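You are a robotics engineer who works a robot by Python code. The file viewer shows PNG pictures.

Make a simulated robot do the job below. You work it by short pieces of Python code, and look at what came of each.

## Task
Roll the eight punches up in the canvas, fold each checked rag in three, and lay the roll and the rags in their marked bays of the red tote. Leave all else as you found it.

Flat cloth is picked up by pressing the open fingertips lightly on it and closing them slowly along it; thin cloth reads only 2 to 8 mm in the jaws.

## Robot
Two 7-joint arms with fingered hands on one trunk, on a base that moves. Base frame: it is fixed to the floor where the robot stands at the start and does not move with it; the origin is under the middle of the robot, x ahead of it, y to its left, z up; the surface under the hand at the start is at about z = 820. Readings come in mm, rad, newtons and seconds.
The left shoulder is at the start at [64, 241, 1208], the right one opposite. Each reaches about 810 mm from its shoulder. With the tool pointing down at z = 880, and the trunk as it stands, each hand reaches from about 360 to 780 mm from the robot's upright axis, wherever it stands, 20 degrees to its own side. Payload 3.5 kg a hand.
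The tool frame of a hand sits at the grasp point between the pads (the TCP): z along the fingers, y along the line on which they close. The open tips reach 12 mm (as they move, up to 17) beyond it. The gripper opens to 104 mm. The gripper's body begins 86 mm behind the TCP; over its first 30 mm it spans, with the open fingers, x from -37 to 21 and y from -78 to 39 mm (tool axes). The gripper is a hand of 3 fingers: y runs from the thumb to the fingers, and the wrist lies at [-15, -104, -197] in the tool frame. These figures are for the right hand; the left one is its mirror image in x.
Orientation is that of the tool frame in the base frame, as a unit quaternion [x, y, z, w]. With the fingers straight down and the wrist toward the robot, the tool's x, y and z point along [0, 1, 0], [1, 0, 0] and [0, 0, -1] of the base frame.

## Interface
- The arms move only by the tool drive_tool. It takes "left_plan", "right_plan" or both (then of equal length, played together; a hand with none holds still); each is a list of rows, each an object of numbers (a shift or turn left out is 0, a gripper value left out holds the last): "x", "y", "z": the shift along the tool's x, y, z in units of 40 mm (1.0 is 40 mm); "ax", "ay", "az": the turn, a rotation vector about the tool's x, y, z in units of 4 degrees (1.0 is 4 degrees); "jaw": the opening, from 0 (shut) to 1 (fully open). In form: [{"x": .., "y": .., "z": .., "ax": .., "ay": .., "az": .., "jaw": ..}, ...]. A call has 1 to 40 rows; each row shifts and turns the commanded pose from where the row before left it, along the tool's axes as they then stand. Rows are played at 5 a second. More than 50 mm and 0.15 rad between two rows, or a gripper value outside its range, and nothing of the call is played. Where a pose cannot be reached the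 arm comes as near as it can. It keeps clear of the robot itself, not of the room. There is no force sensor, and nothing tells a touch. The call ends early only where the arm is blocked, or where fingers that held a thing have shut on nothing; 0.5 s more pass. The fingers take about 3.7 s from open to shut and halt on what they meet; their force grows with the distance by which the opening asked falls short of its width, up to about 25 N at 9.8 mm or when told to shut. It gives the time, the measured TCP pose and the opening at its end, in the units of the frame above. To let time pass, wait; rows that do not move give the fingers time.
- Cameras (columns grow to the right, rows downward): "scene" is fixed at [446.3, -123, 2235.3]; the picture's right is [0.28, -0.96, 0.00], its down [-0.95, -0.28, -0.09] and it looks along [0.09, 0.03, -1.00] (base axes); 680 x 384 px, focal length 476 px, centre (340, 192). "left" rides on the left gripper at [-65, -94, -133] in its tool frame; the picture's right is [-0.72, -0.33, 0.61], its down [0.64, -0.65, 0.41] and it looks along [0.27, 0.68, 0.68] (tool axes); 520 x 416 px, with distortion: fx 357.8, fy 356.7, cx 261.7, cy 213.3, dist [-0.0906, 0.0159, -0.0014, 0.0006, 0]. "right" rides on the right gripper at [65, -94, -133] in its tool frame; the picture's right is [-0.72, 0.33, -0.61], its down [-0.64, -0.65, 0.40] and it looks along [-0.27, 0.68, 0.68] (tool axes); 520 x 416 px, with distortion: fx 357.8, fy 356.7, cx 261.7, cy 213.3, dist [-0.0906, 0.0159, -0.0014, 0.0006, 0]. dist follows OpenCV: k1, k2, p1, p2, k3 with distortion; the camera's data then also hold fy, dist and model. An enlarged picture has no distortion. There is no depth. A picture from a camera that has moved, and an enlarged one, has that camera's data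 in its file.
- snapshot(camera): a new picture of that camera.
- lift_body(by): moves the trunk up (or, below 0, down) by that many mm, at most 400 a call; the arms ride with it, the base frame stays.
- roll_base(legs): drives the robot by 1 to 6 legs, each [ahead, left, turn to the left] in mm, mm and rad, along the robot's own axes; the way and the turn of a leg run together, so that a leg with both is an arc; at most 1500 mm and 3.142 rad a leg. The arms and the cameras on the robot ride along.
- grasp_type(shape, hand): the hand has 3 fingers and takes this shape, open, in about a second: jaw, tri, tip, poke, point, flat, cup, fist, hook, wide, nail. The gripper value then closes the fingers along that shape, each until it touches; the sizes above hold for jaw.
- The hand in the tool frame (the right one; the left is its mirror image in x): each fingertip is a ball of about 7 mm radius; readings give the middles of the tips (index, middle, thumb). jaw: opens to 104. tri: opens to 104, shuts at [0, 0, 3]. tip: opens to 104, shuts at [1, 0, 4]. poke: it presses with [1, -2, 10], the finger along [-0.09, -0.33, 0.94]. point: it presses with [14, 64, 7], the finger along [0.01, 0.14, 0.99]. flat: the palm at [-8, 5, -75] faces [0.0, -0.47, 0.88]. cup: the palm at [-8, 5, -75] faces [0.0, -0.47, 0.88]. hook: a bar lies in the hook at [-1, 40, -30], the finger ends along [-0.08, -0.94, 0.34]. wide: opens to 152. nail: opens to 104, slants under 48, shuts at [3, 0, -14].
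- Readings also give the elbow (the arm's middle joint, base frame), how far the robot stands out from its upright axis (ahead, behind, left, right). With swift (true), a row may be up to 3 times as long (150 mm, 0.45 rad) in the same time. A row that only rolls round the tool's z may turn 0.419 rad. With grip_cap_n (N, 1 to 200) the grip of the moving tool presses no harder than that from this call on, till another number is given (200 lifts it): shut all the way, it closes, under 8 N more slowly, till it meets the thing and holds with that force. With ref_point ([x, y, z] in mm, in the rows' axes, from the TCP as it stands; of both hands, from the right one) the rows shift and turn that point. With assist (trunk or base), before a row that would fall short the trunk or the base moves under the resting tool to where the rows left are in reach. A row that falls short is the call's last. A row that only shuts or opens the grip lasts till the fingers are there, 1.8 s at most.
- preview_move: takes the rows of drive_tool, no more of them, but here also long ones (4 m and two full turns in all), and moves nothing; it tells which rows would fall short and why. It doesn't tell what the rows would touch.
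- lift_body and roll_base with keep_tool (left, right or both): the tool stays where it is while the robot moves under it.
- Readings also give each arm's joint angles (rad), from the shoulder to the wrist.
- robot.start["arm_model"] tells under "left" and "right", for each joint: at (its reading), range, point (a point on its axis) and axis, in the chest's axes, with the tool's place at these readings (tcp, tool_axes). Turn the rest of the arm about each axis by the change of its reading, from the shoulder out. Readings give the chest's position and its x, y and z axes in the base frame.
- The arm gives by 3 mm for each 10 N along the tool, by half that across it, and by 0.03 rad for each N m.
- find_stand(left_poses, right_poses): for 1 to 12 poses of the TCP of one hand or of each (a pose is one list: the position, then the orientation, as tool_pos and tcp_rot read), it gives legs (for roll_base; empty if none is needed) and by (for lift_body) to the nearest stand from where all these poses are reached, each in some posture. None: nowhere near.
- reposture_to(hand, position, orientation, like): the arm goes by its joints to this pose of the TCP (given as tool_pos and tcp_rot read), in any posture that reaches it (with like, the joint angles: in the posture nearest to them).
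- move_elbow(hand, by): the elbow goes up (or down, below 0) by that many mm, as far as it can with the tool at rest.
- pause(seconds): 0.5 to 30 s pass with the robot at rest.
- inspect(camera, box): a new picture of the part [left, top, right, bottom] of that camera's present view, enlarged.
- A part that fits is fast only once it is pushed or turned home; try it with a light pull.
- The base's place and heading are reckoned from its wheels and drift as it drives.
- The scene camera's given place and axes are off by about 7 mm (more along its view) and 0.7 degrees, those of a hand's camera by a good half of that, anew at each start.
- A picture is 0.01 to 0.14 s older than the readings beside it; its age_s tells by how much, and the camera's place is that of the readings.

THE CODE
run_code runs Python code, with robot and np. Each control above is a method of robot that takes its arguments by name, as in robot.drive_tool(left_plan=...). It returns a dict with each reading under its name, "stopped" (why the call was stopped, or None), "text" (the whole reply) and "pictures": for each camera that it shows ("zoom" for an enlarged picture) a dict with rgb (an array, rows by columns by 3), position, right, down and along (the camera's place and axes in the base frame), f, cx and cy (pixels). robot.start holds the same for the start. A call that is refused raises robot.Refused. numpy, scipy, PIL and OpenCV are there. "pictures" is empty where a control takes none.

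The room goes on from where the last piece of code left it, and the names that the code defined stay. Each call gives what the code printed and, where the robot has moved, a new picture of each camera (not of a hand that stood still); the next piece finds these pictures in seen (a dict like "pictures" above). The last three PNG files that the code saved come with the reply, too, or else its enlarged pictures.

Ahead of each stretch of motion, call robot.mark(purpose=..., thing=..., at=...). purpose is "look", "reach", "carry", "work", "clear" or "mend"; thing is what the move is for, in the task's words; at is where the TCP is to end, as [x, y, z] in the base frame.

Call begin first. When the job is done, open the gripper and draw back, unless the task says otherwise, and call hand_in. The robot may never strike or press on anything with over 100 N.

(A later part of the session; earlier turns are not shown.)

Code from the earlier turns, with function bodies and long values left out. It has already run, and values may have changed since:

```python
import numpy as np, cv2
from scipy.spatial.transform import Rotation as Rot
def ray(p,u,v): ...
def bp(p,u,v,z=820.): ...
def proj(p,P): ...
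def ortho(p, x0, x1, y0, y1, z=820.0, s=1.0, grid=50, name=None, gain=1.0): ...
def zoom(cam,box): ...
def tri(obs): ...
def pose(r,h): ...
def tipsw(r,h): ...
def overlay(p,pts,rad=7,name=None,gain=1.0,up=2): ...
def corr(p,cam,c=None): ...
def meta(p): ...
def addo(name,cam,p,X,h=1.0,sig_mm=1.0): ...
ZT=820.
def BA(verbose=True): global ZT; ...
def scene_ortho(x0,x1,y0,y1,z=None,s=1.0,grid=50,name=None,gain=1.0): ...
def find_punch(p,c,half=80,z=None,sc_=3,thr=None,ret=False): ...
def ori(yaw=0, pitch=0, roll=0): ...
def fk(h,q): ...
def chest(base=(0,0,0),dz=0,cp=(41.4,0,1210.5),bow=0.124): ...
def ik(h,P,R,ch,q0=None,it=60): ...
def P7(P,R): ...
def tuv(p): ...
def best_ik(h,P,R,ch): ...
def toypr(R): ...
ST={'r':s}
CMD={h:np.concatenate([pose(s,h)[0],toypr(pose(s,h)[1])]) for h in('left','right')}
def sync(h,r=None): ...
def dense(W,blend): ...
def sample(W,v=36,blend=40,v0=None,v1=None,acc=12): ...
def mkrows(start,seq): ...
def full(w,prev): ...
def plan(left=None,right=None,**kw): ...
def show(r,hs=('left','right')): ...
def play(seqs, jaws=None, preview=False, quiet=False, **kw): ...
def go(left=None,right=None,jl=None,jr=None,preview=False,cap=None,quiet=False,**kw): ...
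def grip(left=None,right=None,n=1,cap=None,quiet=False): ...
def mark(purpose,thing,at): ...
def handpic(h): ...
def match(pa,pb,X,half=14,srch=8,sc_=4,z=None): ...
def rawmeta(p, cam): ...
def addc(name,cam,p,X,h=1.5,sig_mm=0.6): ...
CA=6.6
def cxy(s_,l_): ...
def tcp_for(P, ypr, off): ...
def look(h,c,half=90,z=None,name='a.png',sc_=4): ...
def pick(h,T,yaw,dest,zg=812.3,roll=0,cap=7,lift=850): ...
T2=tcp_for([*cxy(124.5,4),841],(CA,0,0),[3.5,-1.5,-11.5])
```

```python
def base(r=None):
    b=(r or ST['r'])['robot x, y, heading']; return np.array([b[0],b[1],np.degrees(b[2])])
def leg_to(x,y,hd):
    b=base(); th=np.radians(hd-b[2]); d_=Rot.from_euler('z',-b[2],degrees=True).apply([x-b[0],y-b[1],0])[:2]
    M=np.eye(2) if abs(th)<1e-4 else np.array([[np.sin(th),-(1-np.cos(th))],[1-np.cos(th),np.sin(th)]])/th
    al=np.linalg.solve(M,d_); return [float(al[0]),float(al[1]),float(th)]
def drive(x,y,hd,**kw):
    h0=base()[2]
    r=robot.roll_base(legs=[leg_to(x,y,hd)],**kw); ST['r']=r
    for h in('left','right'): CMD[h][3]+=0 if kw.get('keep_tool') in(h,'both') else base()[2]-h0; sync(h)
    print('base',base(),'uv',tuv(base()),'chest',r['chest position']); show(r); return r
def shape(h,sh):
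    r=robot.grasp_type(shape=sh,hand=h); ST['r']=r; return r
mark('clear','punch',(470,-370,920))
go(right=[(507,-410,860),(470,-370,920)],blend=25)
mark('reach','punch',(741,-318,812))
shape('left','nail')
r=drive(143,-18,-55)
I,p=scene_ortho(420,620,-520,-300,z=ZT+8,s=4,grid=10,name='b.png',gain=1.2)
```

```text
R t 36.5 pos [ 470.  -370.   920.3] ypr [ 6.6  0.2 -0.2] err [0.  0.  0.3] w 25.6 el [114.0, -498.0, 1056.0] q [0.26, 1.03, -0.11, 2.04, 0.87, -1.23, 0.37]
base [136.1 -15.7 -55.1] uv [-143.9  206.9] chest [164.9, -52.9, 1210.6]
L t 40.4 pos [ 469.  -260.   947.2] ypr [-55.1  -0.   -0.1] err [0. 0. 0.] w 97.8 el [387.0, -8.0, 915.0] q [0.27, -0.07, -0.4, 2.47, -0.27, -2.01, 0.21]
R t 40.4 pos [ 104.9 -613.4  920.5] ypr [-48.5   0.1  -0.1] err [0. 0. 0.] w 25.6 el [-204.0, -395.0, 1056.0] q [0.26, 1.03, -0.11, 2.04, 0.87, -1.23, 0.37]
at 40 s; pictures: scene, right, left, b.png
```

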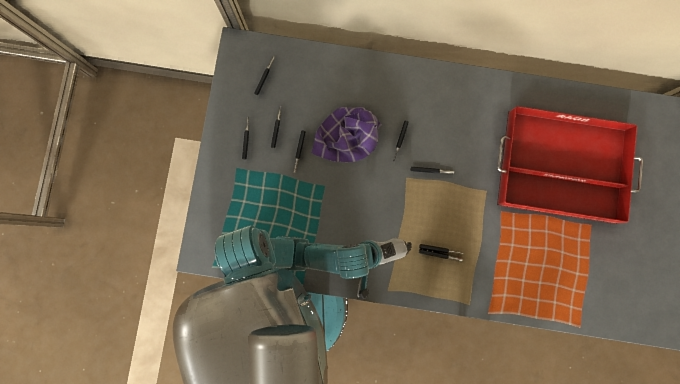

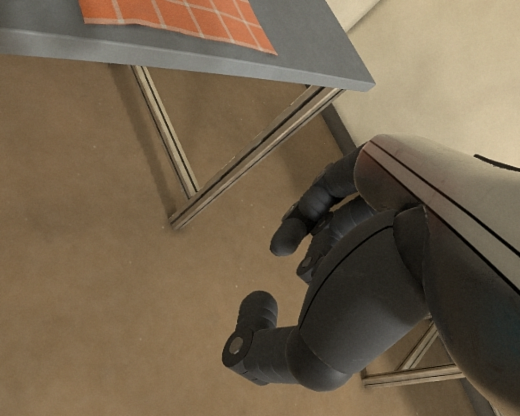

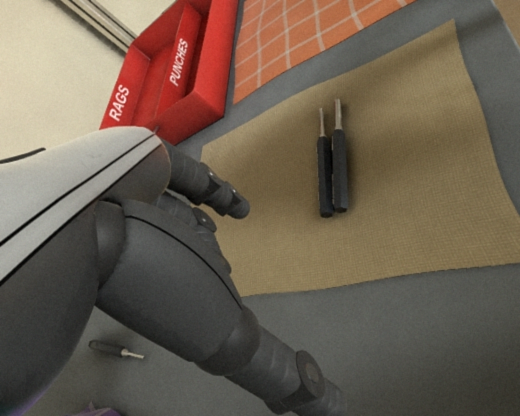

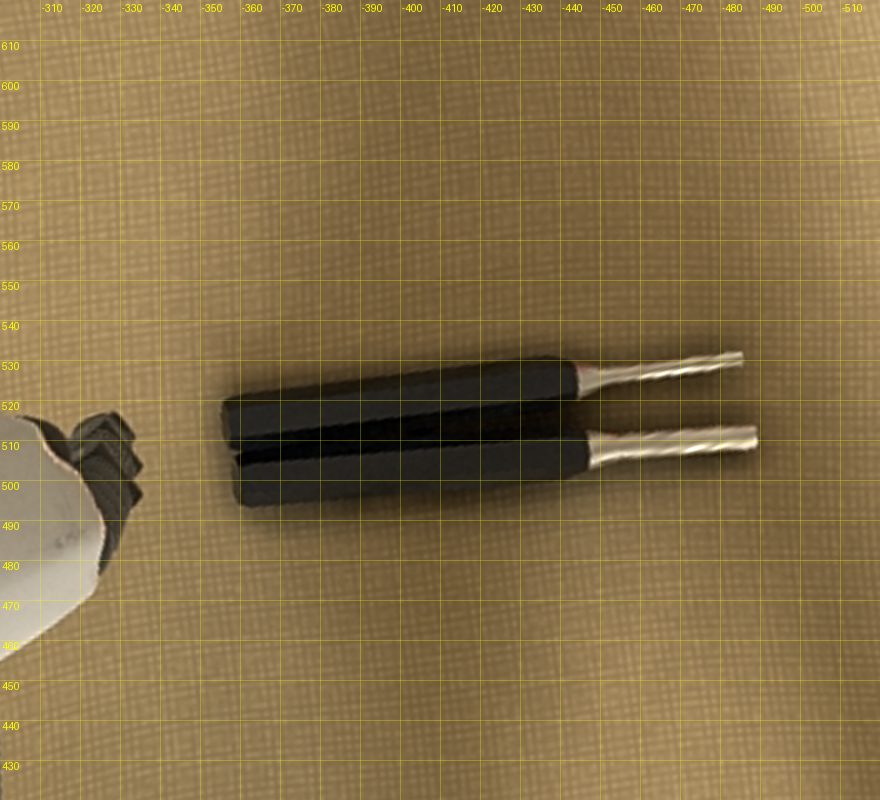

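```python
pl_=corr(zoom('left',[260,60,440,260]),'left')
ortho(pl_,420,620,-520,-300,z=ZT+8,s=4,grid=10,name='a.png',gain=1.2)
def prev(h,W):
    seq=np.array([full(w,CMD[h]) for w in W]); rows=mkrows(CMD[h],seq)
    r=robot.preview_move(**{h+'_plan':rows}); print(r['text'].split('\n'+h+' fingertips')[0]); return r
Hh=(492,-405,850,6,0,0)
prev('left',[(741,-318,850,11,0,0),(741,-318,812,11,0,0),(741,-318,850,11,0,0),Hh])
prev('left',[Hh,(700,-260,870,-40,0,0),(827,-215,850,-91,0,0),(827,-215,812,-91,0,0),(700,-260,870,-40,0,0),Hh])
prev('left',[Hh,(600,-100,870,-40,0,0),(706,72,850,-85,0,0),(706,72,812,-85,0,0),(715,155,812,-82,0,0),(657,232,812,-77,0,0),(657,232,850,-77,0,0),(600,-100,870,-40,0,0),Hh])
prev('left',[Hh,(600,-100,870,-40,0,0),(706,72,850,-85,0,0),(865,245,850,-96,0,0),(865,245,812,-96,0,0)])
```

```text
every row is in reach
every row is in reach
left hand would fall short: row 2, 8, 9 (row 2: joint 4 at its end (1 is at the shoulder); short by 24.0 mm and 0.052 rad; another posture of the arm reaches the last pose; with assist the robot looks for a place from which the rows are in reach)
left hand would fall short: row 2, 4, 5 (row 2: joint 4 at its end (1 is at the shoulder); short by 24.0 mm and 0.052 rad; the last pose is in reach with the trunk moved by -200.0 mm; with assist the robot looks for a place from which the rows are in reach)
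at 43 s; pictures: scene, a.png
```

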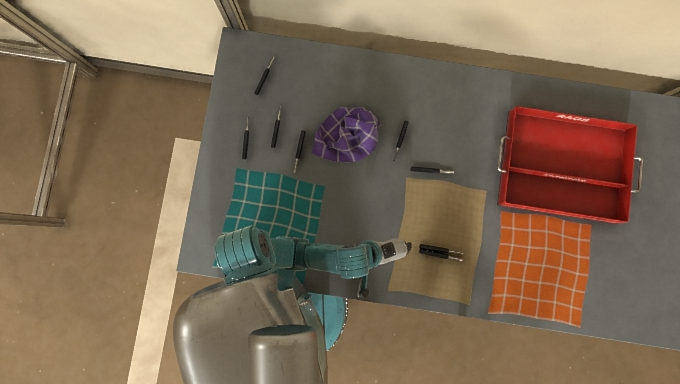

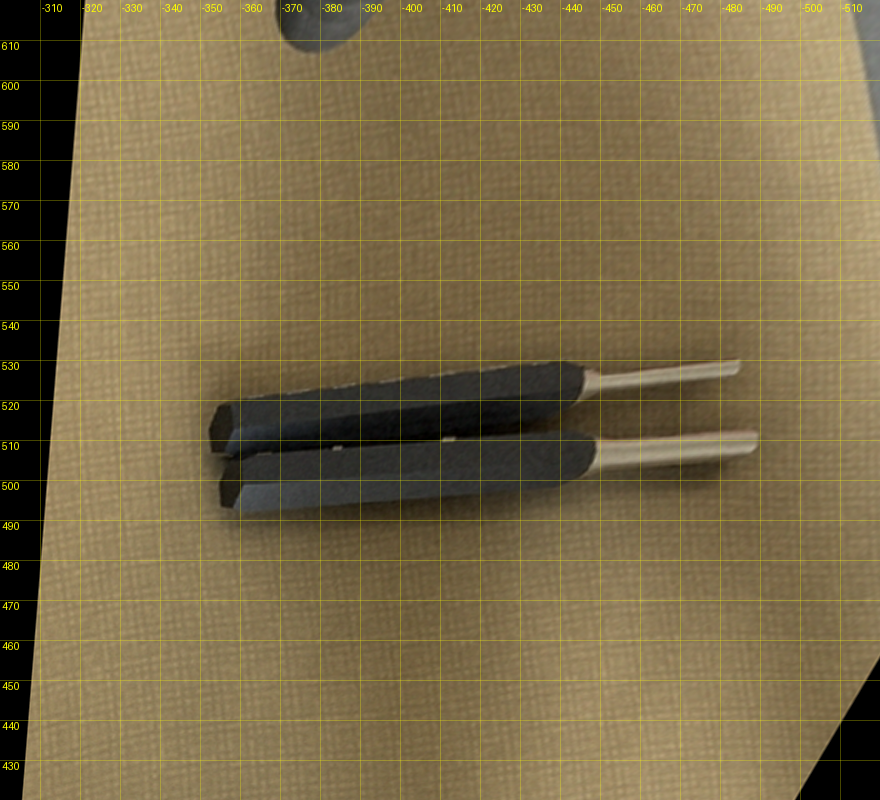

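```python
mark('reach','punch',(739,-316,812))
r=go(left=[(720,-312,880,5,0,0),(739,-316,840,11.6,0,0)],jl=26,v=30)
print(r['left_fingertips'])
p=look('left',(740,-330))
ztip=corr(zoom('left',[180,190,340,350]),'left')
overlay(ztip,tipsw(ST['r'],'left'),name='b.png',gain=2.5)
```

```text
L t 45.9 pos [ 739.5 -316.4  840.6] ypr [11.4  0.1 -0.2] err [ 0.5 -0.4  0.6] w 26.2 el [487.0, -91.0, 977.0] q [0.73, 0.01, -0.05, 1.29, -0.56, -1.62, 1.1]
[[-1.2, 20.6, -14.1], [8.9, -3.7, -47.4], [-2.1, -21.1, -15.9]]
at 46 s; pictures: scene, left, a.png, b.png
```

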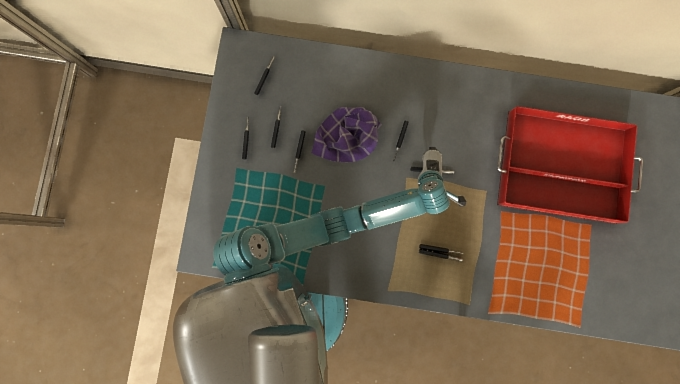

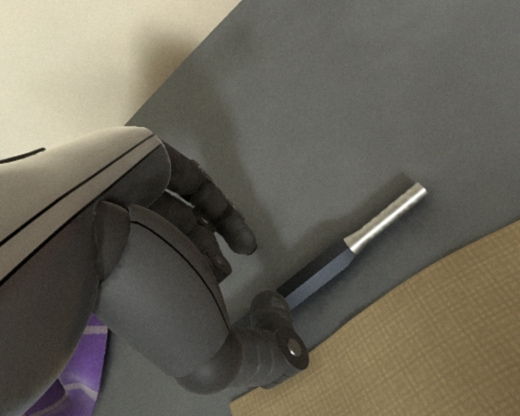

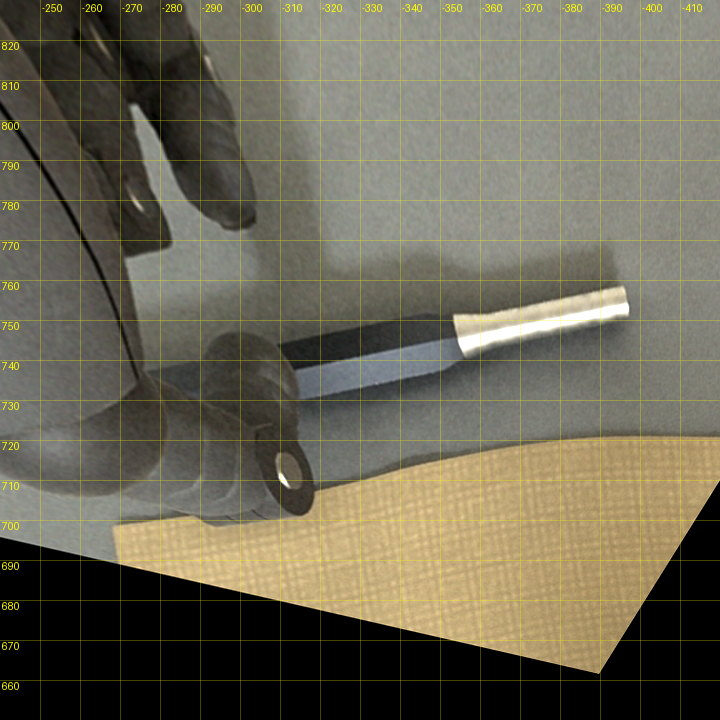

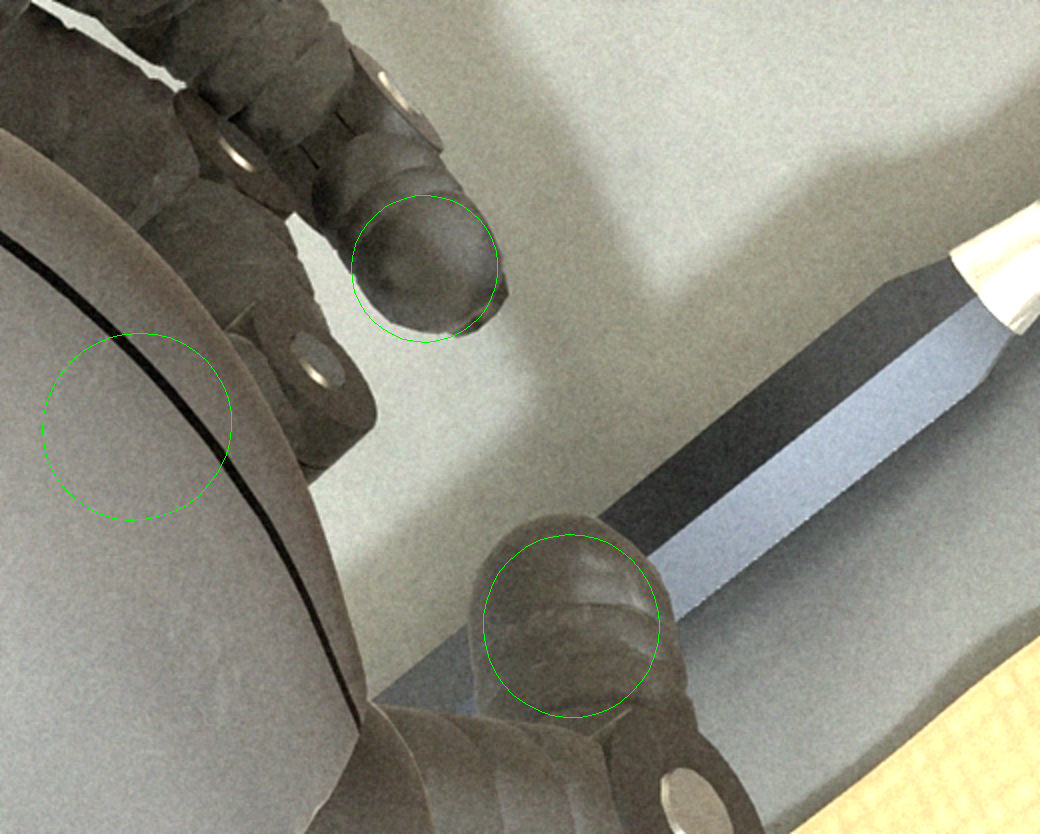

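```python
OFFL=[-3.5,-1.5,-11.5]
T3=tcp_for([488.3,-411,841],(5.5,0,0),OFFL); print(T3)
pick('left',(737.6,-315.7),12.2,T3)
z_=zoom('left',[120,150,440,400])
```

```text
[ 489.5 -407.4  829.5]
L t 46.9 pos [ 738.4 -316.3  813.5] ypr [12.   0.2 -0.3] err [ 0.8 -0.6  1.2] w 26.4 el [497.0, -80.0, 975.0] q [0.72, 0.07, -0.14, 1.22, -0.48, -1.58, 1.21]
L t 48.7 pos [ 737.8 -316.6  813.4] ypr [12.   0.1 -0.3] err [ 0.2 -0.9  1.1] w 9.6 el [496.0, -81.0, 975.0] q [0.72, 0.06, -0.14, 1.22, -0.48, -1.58, 1.21]
[[-3.7, 11.2, -13.8], [9.1, -3.4, -53.3], [-2.4, -13.1, -15.7]]
L t 50.1 pos [ 737.6 -316.3  850.7] ypr [12.   0.1 -0.3] err [ 0.  -0.6  0.7] w 7.6 el [510.0, -79.0, 981.0] q [0.75, 0.11, -0.19, 1.31, -0.42, -1.7, 1.18]
[[-2.9, 10.8, -13.4], [8.5, -2.6, -58.9], [-2.4, -13.1, -15.7]]
at 50 s; pictures: scene, left, 155_zoom.png
```

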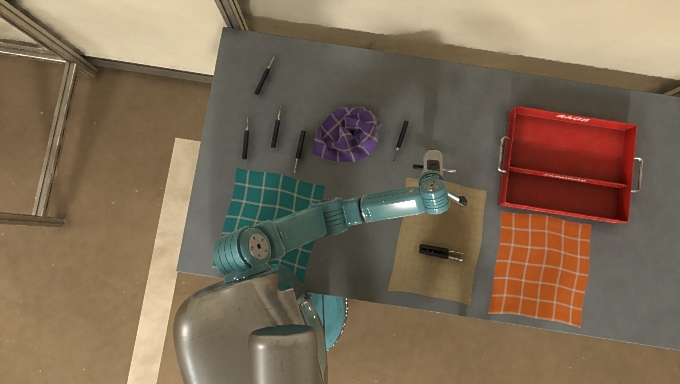

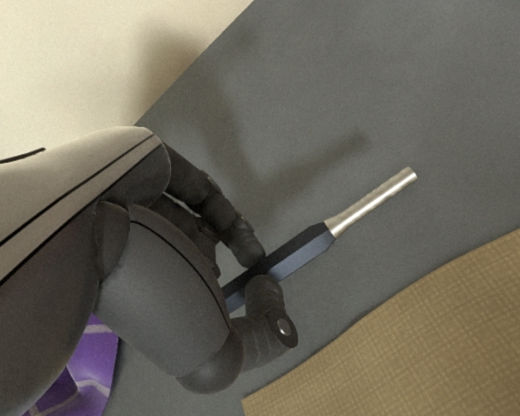

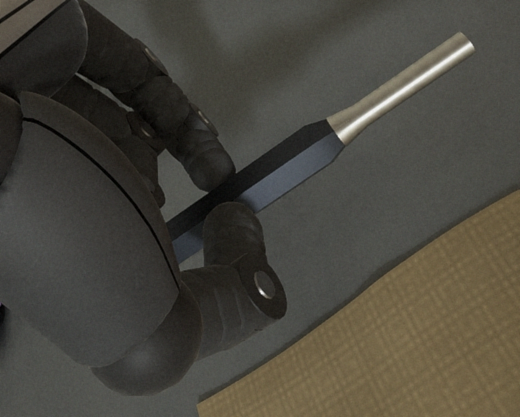

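```python
def intool(h,P):
    p_,R_=pose(ST['r'],h); return R_.inv().apply(np.array(P)-p_)
pz=corr(z_,'left'); zz=ST['r']['left_tool_pos'][2]+11.5
print(intool('left',bp(pz,467,42,zz)),intool('left',bp(pz,335,133,zz)))
r=go(left=[(T3[0],T3[1],858,5.5,0,0),(T3[0],T3[1],829)],v=28,blend=20,v1=4)
p=look('left',(500,-430),z=ZT+8.5)
```

```text
[-79.7  -9.6 -11. ] [-40.2  -5.6 -11.3]
L t 53.1 pos [ 489.9 -407.4  829.7] ypr [ 5.5  0.2 -0. ] err [ 0.4 -0.   0.7] w 6.4 el [446.0, -132.1, 992.0] q [0.82, -0.11, -0.86, 1.25, -0.2, -1.96, 1.73]
at 53 s; pictures: scene, left, a.png
```

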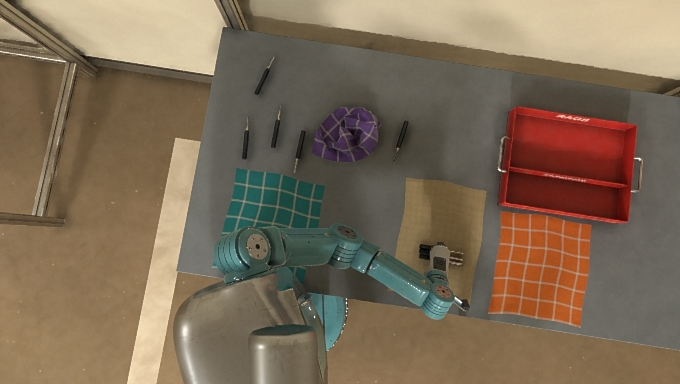

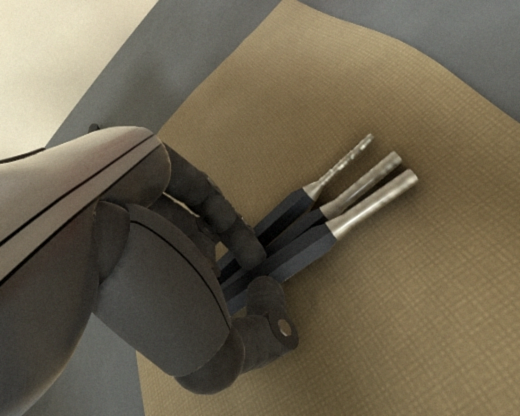

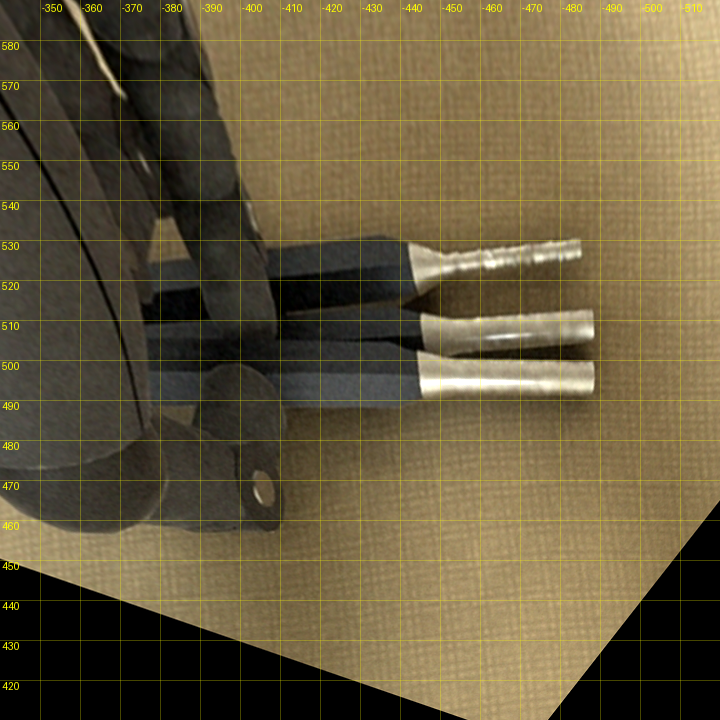

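```python
I,p=scene_ortho(420,620,-520,-300,z=ZT+18,s=4,grid=10,name='b.png',gain=1.2)
```

```text
at 53 s; pictures: b.png
```

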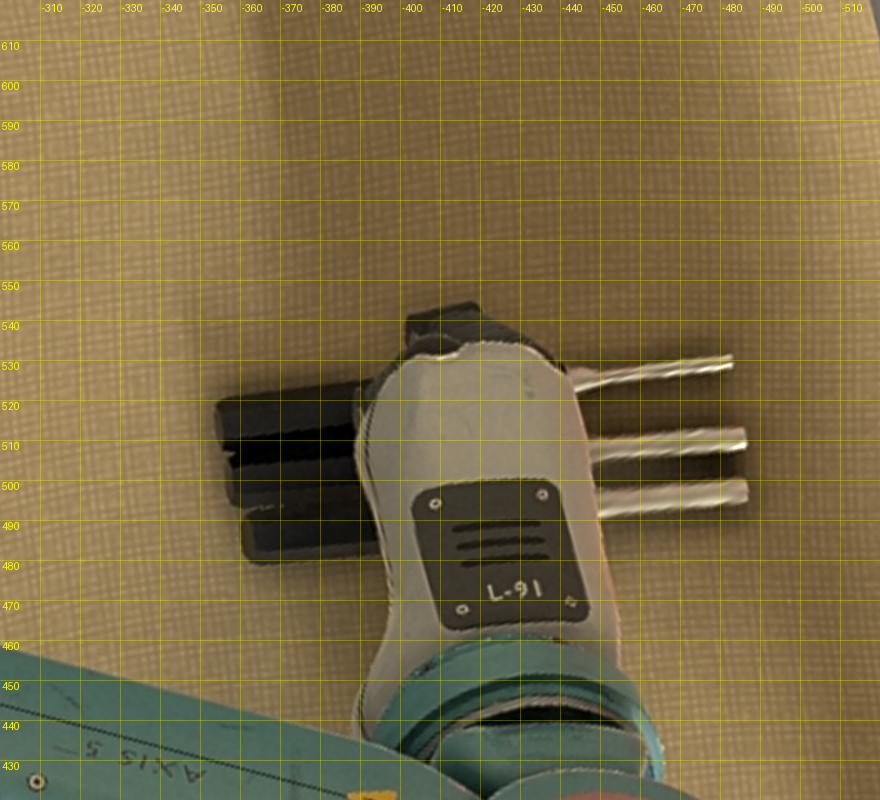

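```python
mark('clear','punch',(T3[0],T3[1],860))
grip(left=26,quiet=True)
mark('reach','punch',(826,-215,812))
r=go(left=[(T3[0],T3[1],858),(720,-290,870,-45,0,0),(826,-215,858,-91,0,0),(826,-215,840)],blend=[20,120,20])
p=look('left',(810,-215))
I,p=scene_ortho(420,620,-520,-300,z=ZT+8,s=4,grid=10,name='b.png',gain=1.2)
```

```text
L t 58.4 pos [ 826.3 -215.3  841. ] ypr [-91.    0.3  -0.1] err [ 0.3 -0.3  1. ] w 26.2 el [638.0, 79.0, 1060.0] q [0.76, 0.87, -0.45, 1.05, 1.44, -1.1, -0.88]
at 58 s; pictures: scene, left, a.png, b.png
```

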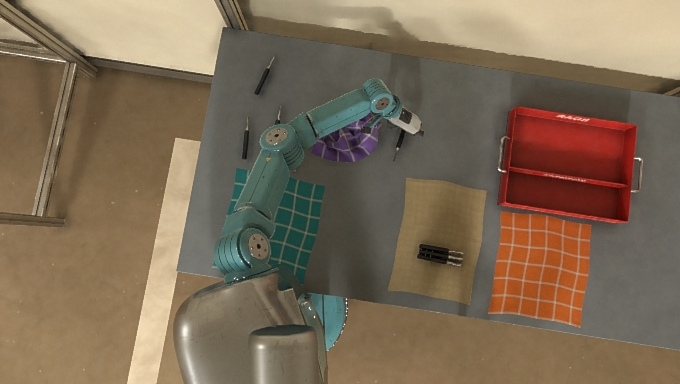

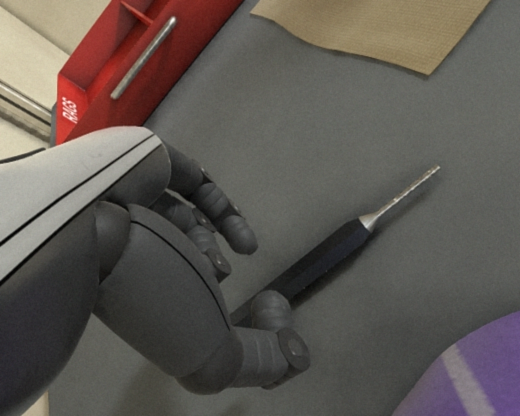

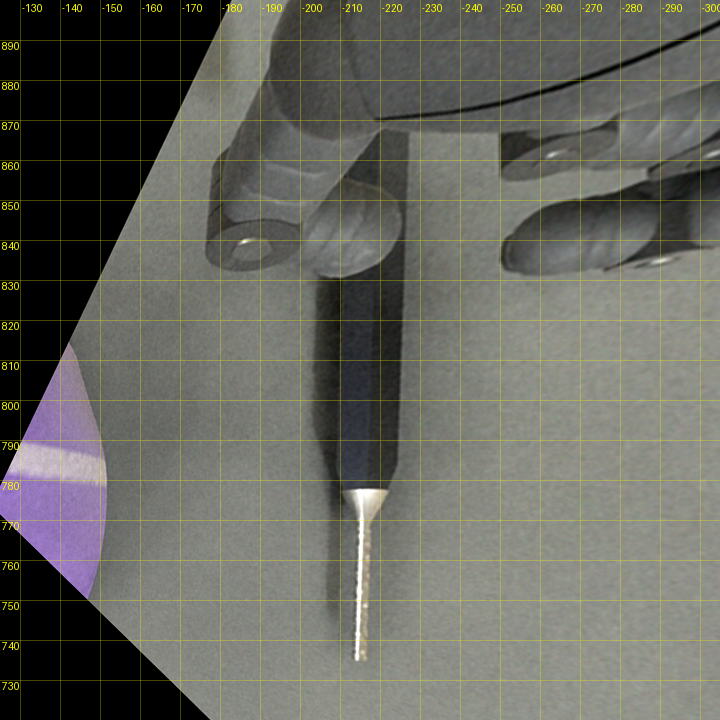

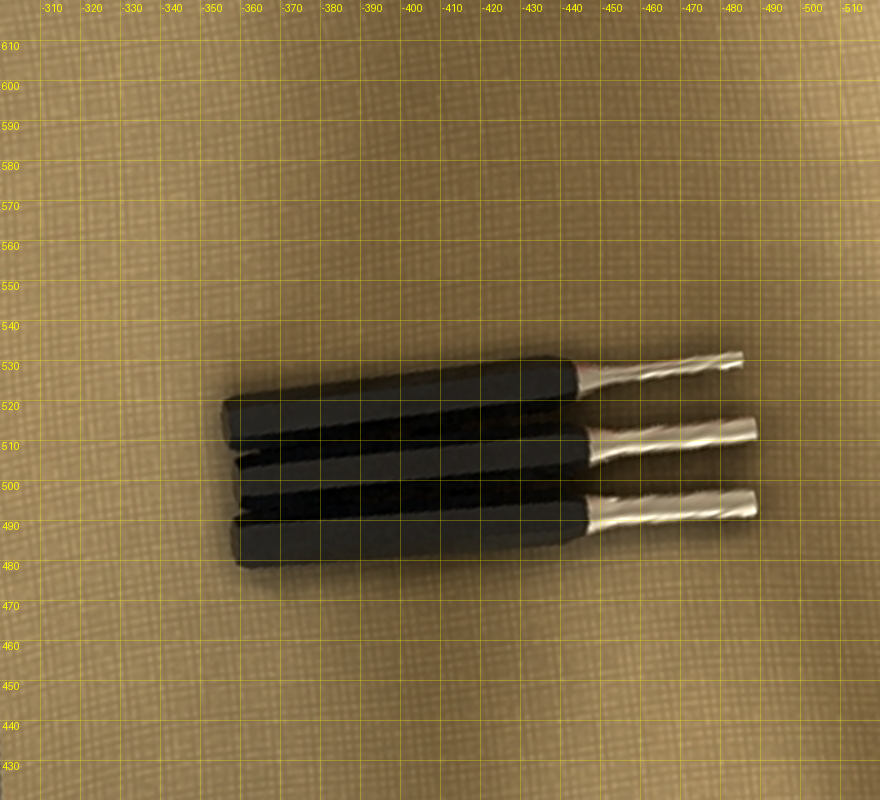

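```python
T4=tcp_for([472.8,-404.5,841],(4,0,0),OFFL); print(T4)
pick('left',(824.3,-217.3),-91.7,T4)
z_=zoom('left',[120,150,440,400])
r=go(left=[(720,-290,862,-45,0,0),(T4[0],T4[1],858,4,0,0),(T4[0],T4[1],829)],v=28,blend=[120,20],v1=4)
I,p=scene_ortho(420,620,-520,-300,z=ZT+14,s=4,grid=10,name='b.png',gain=1.2)
```

```text
[ 474.1 -400.9  829.5]
L t 59.5 pos [ 824.6 -217.4  813.9] ypr [-91.6   0.3   0.2] err [ 0.3 -0.1  1.6] w 26.4 el [633.0, 69.0, 1051.0] q [0.76, 0.82, -0.45, 0.98, 1.44, -1.06, -0.96]
L t 61.1 pos [ 824.6 -217.3  813.5] ypr [-91.7   0.2   0.2] err [0.3 0.  1.2] w 9.6 el [633.0, 68.0, 1051.0] q [0.76, 0.82, -0.45, 0.97, 1.44, -1.06, -0.96]
[[-4.3, 10.1, -13.4], [9.4, -3.7, -52.2], [-3.5, -14.1, -15.6]]
L t 62.5 pos [ 824.5 -217.1  850.9] ypr [-91.6   0.2   0.3] err [0.2 0.2 0.9] w 6.2 el [639.0, 80.0, 1062.0] q [0.77, 0.88, -0.44, 1.09, 1.43, -1.12, -0.87]
[[-4.0, 8.9, -12.7], [9.0, -3.0, -58.0], [-2.9, -12.7, -15.2]]
L t 67.1 pos [ 474.  -400.6  829.4] ypr [ 4.1  0.2 -0.1] err [-0.1  0.3  0.4] w 6.0 el [427.0, -123.0, 979.0] q [0.74, -0.15, -0.81, 1.31, -0.32, -1.98, 1.66]
at 67 s; pictures: scene, left, b.png
```

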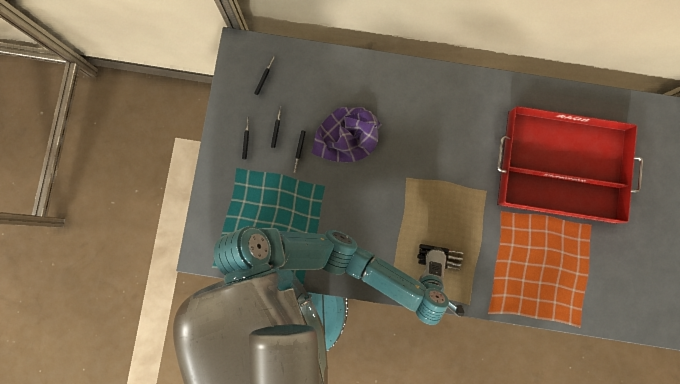

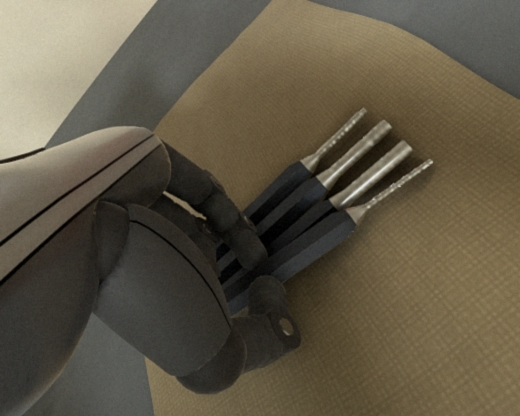

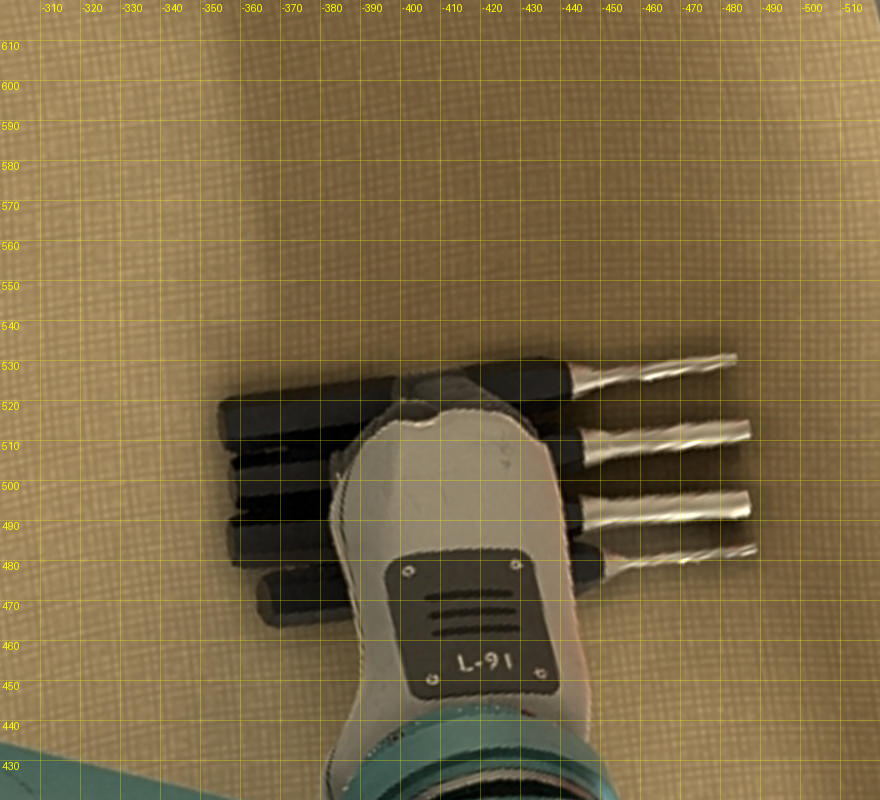

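```python
mark('clear','punch',(T4[0],T4[1],860))
grip(left=26,quiet=True)
mark('reach','punch',(702,72,812))
W=[(T4[0],T4[1],860),(640,-260,885,-40,0,0),(702,-20,890,-80,0,0),(702,72,868,-85.3,0,0),(702,72,840)]
r=go(left=W,blend=[20,120,60,20],preview=True)
if 'every row' in r['text']:
    r=go(left=W,blend=[20,120,60,20])
    p=look('left',(690,72))
I,p=scene_ortho(420,620,-520,-300,z=ZT+8,s=4,grid=10,name='b.png',gain=1.2)
```

```text
20 rows; every row is in reach
left fingertips at the last pose, as now bent (base frame): [[701.0, 52.0, 855.0], [711.0, 77.0, 890.0], [698.0, 93.0, 856.0]]
L t 72.8 pos [702.1  72.2 840.8] ypr [-85.1  -0.1  -0.1] err [0.1 0.2 0.8] w 25.6 el [467.0, 317.0, 1063.0] q [-0.77, 0.74, 0.87, 1.87, 1.58, -1.14, -1.0]
at 73 s; pictures: scene, left, a.png, b.png
```

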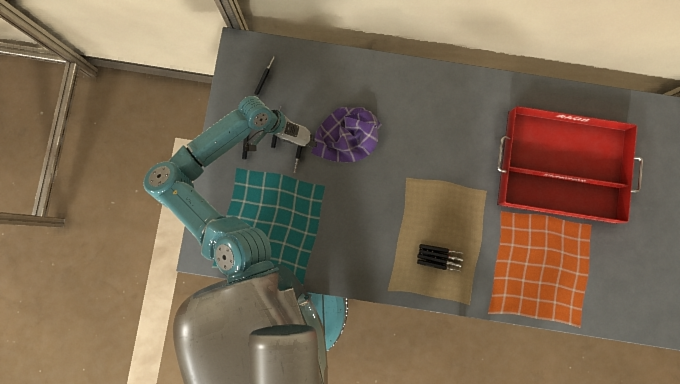

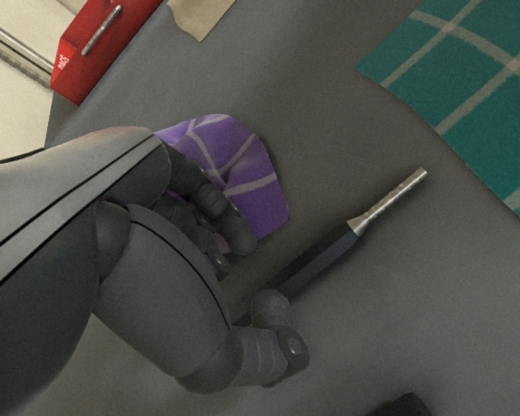

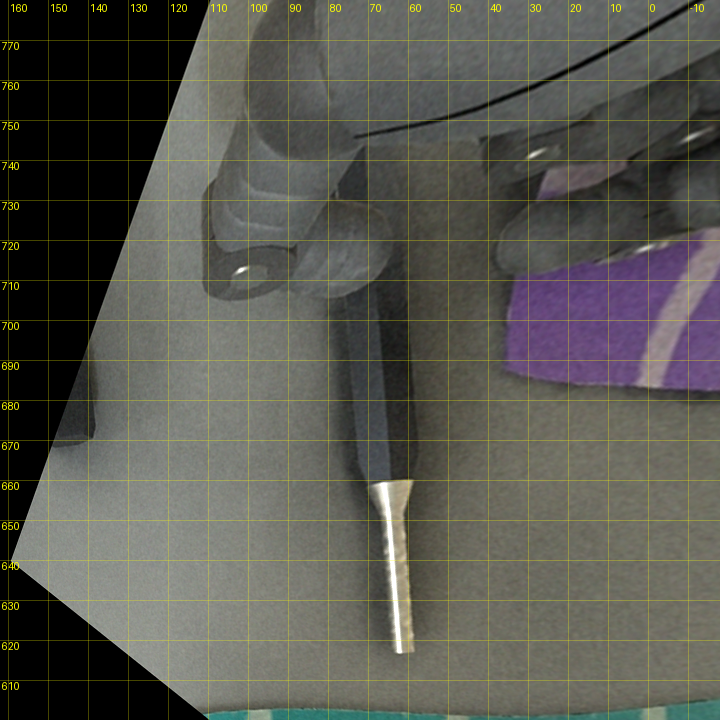

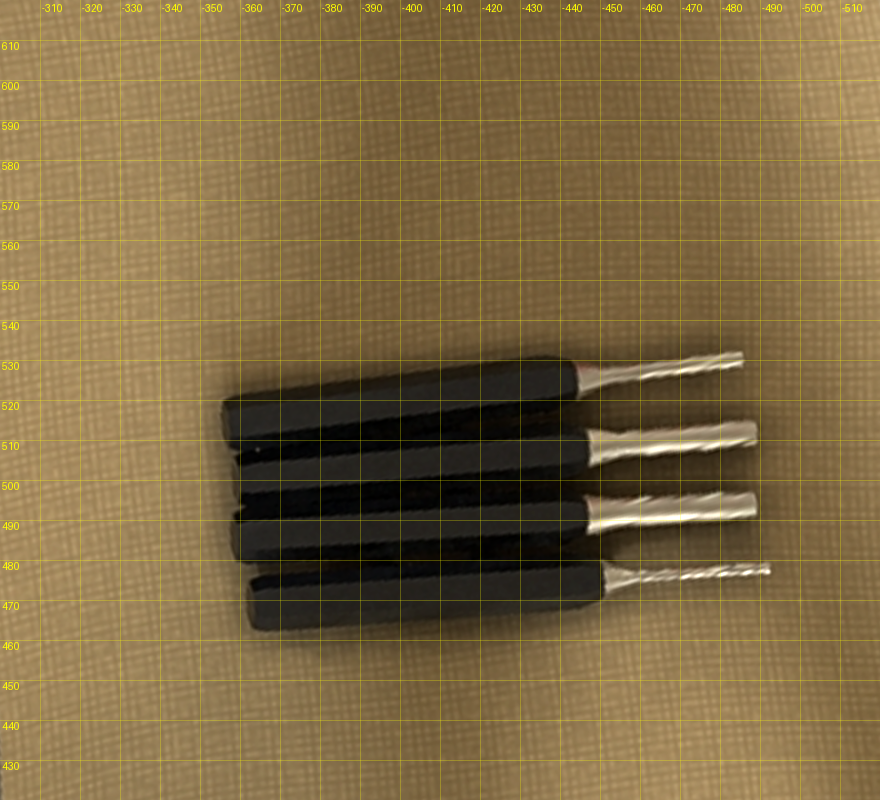

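```python
T5=tcp_for([511,-407,841],(6,0,0),OFFL); print(T5)
pick('left',(701.4,67.8),-85.3,T5,lift=858)
z_=zoom('left',[120,150,440,400])
W=[(702,68,885),(700,-30,893,-78,0,0),(640,-260,885,-40,0,0),(T5[0],T5[1],862,6,0,0),(T5[0],T5[1],830)]
r=go(left=W,blend=[20,60,120,20],v=30,v1=4,preview=True)
if 'every row' in r['text']:
    r=go(left=W,blend=[20,60,120,20],v=30,v1=4)
    I,p=scene_ortho(420,620,-520,-300,z=ZT+18,s=4,grid=10,name='b.png',gain=1.2)
```

```text
[ 512.1 -403.4  829.5]
L t 73.6 pos [701.9  67.3 813.8] ypr [-85.1  -0.1   0. ] err [ 0.5 -0.5  1.5] w 25.6 el [468.0, 311.0, 1053.0] q [-0.72, 0.73, 0.78, 1.82, 1.55, -1.09, -1.04]
L t 75.2 pos [701.8  67.6 813.9] ypr [-85.1  -0.1   0. ] err [ 0.4 -0.2  1.6] w 8.6 el [468.0, 311.0, 1053.0] q [-0.72, 0.73, 0.78, 1.82, 1.55, -1.09, -1.04]
[[-4.2, 9.5, -13.5], [8.2, -3.5, -51.7], [-2.6, -14.5, -15.1]]
L t 76.9 pos [701.3  68.  858.6] ypr [-85.1  -0.1   0. ] err [-0.1  0.2  0.6] w 6.6 el [469.0, 319.0, 1067.0] q [-0.78, 0.74, 0.91, 1.92, 1.58, -1.17, -0.95]
[[-3.8, 8.6, -13.2], [8.3, -2.9, -58.6], [-2.6, -14.5, -15.1]]
23 rows; every row is in reach
left fingertips at the last pose, as now bent (base frame): [[521.0, -406.0, 844.0], [508.0, -396.0, 889.0], [498.0, -408.0, 846.0]]
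L t 82.0 pos [ 512.1 -403.1  831.1] ypr [6.  0.1 0.2] err [-0.   0.3  1.1] w 6.6 el [458.0, -127.0, 992.0] q [0.83, -0.07, -0.84, 1.26, -0.18, -1.95, 1.71]
at 82 s; pictures: scene, left, b.png
```

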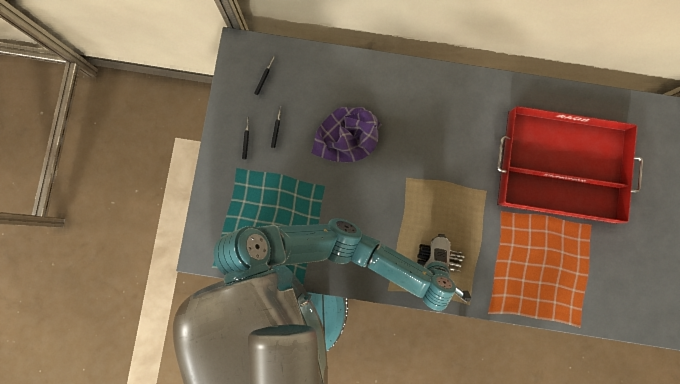

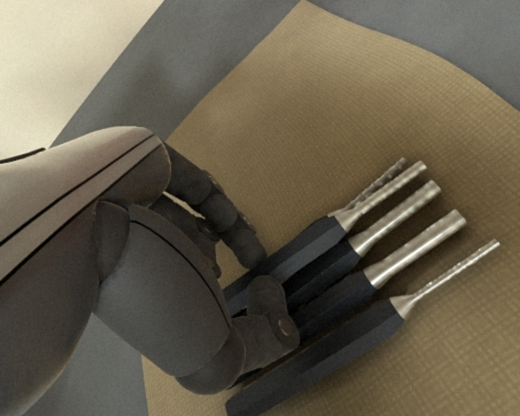

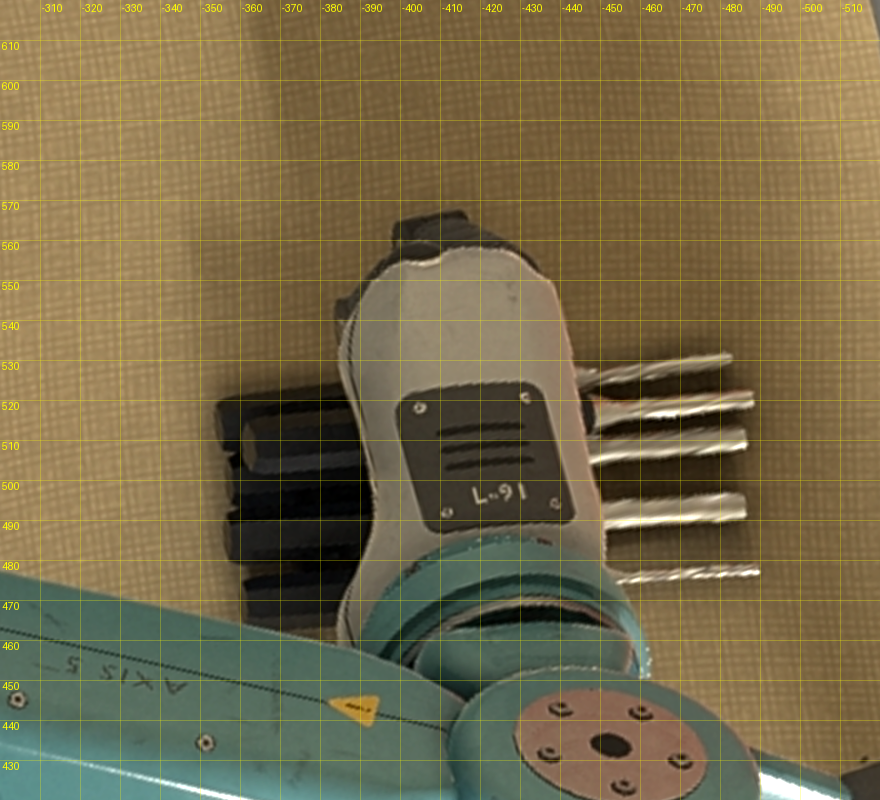

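```python
mark('clear','punch',(T5[0],T5[1],862))
grip(left=26,quiet=True)
mark('reach','punch',(725,152,812))
W=[(T5[0],T5[1],862),(640,-260,885,-40,0,0),(715,-20,890,-78,0,0),(725,152,868,-82.4,0,0),(725,152,840)]
r=go(left=W,blend=[20,120,60,20],preview=True)
if 'every row' in r['text']:
    r=go(left=W,blend=[20,120,60,20])
    p=look('left',(715,152))
I,p=scene_ortho(420,620,-520,-300,z=ZT+14,s=4,grid=10,name='b.png',gain=1.6)
```

```text
22 rows; every row is in reach
left fingertips at the last pose, as now bent (base frame): [[726.0, 132.0, 855.0], [733.0, 156.0, 891.0], [720.0, 172.0, 856.0]]
L t 88.0 pos [725.6 151.9 840.3] ypr [-82.5  -0.1   0.1] err [ 0.6 -0.1  0.3] w 26.0 el [456.0, 322.0, 1065.0] q [-0.79, 0.7, 1.01, 1.66, 1.68, -1.26, -1.23]
at 88 s; pictures: scene, left, a.png, b.png
```

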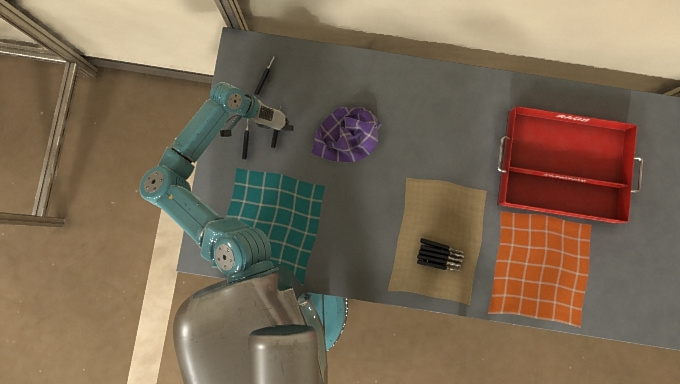

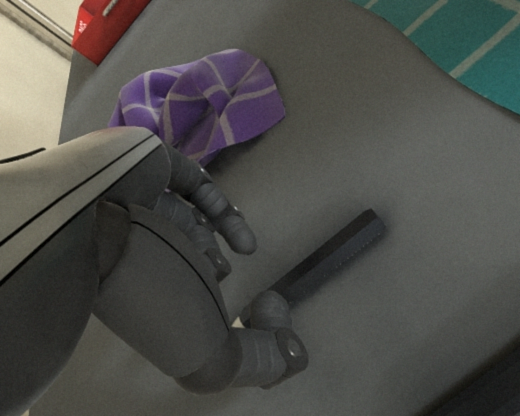

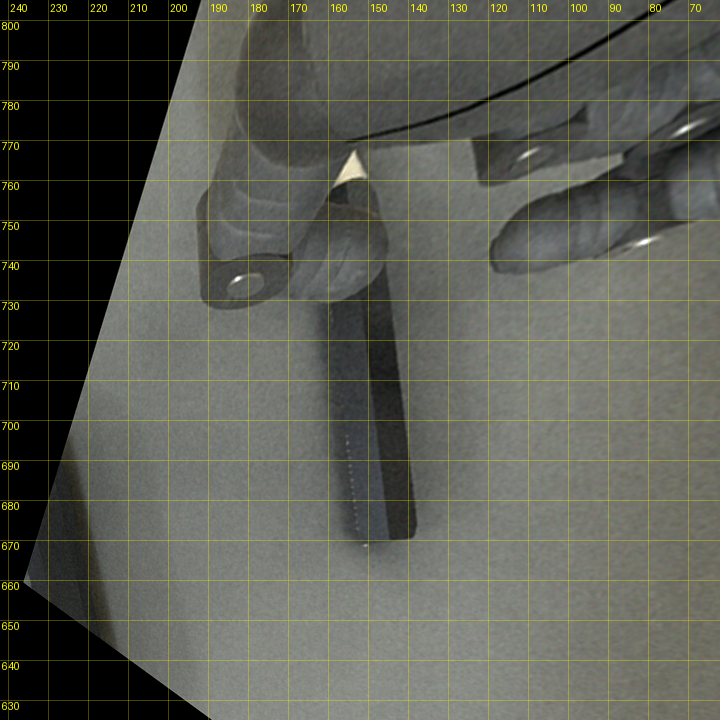

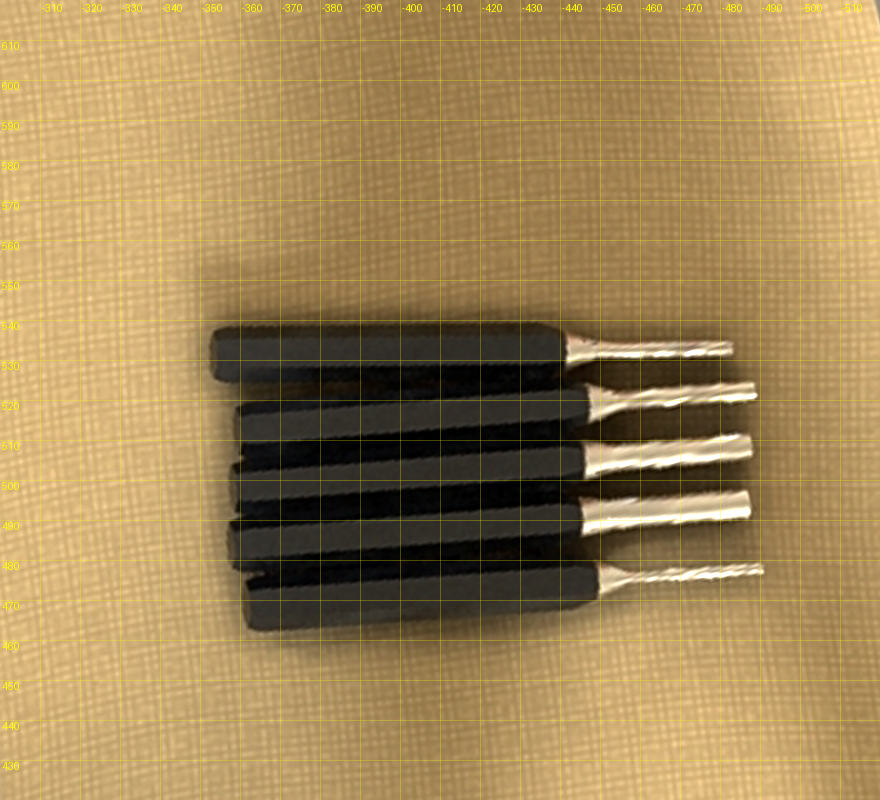

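```python
T6=tcp_for([509.3,-411,841],(5,0,0),OFFL); print(T6)
pick('left',(725.3,152.2),-83.7,T6,lift=858)
W=[(725,152,885),(710,-30,893,-78,0,0),(640,-260,885,-40,0,0),(T6[0],T6[1],862,5,0,0),(T6[0],T6[1],829)]
r=go(left=W,blend=[20,60,120,20],v=30,v1=3,preview=True)
if 'every row' in r['text']:
    r=go(left=W,blend=[20,60,120,20],v=30,v1=3)
    I,p=scene_ortho(420,620,-520,-300,z=ZT+18,s=4,grid=10,name='b.png',gain=1.6)
    z_=corr(zoom('left',[160,130,460,400]),'left'); overlay(z_,[],name='a.png',gain=2)
```

```text
[ 510.5 -407.4  829.5]
L t 88.9 pos [726.  151.7 813.6] ypr [-83.7   0.1  -0. ] err [ 0.7 -0.5  1.3] w 26.2 el [459.0, 315.0, 1055.0] q [-0.74, 0.7, 0.94, 1.58, 1.67, -1.24, -1.3]
L t 90.5 pos [725.8 151.7 813.6] ypr [-83.7  -0.    0. ] err [ 0.5 -0.5  1.3] w 9.0 el [459.0, 315.0, 1055.0] q [-0.74, 0.7, 0.94, 1.58, 1.67, -1.24, -1.3]
[[-3.7, 9.6, -14.3], [9.5, -3.6, -51.7], [-2.4, -13.7, -14.7]]
L t 92.1 pos [725.7 151.8 858.4] ypr [-83.7   0.    0.1] err [ 0.4 -0.4  0.4] w 5.8 el [458.0, 324.0, 1070.0] q [-0.81, 0.71, 1.06, 1.68, 1.7, -1.31, -1.21]
[[-4.1, 8.7, -13.0], [9.4, -2.1, -58.2], [-2.4, -13.7, -14.7]]
26 rows; every row is in reach
left fingertips at the last pose, as now bent (base frame): [[520.0, -411.0, 843.0], [508.0, -399.0, 888.0], [497.0, -412.0, 845.0]]
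L t 97.8 pos [ 510.9 -408.   830.4] ypr [ 4.8  0.2 -0. ] err [ 0.4 -0.6  1.4] w 6.0 el [466.0, -130.0, 998.0] q [0.86, -0.05, -0.9, 1.25, -0.11, -1.94, 1.74]
at 98 s; pictures: scene, left, b.png, a.png
```

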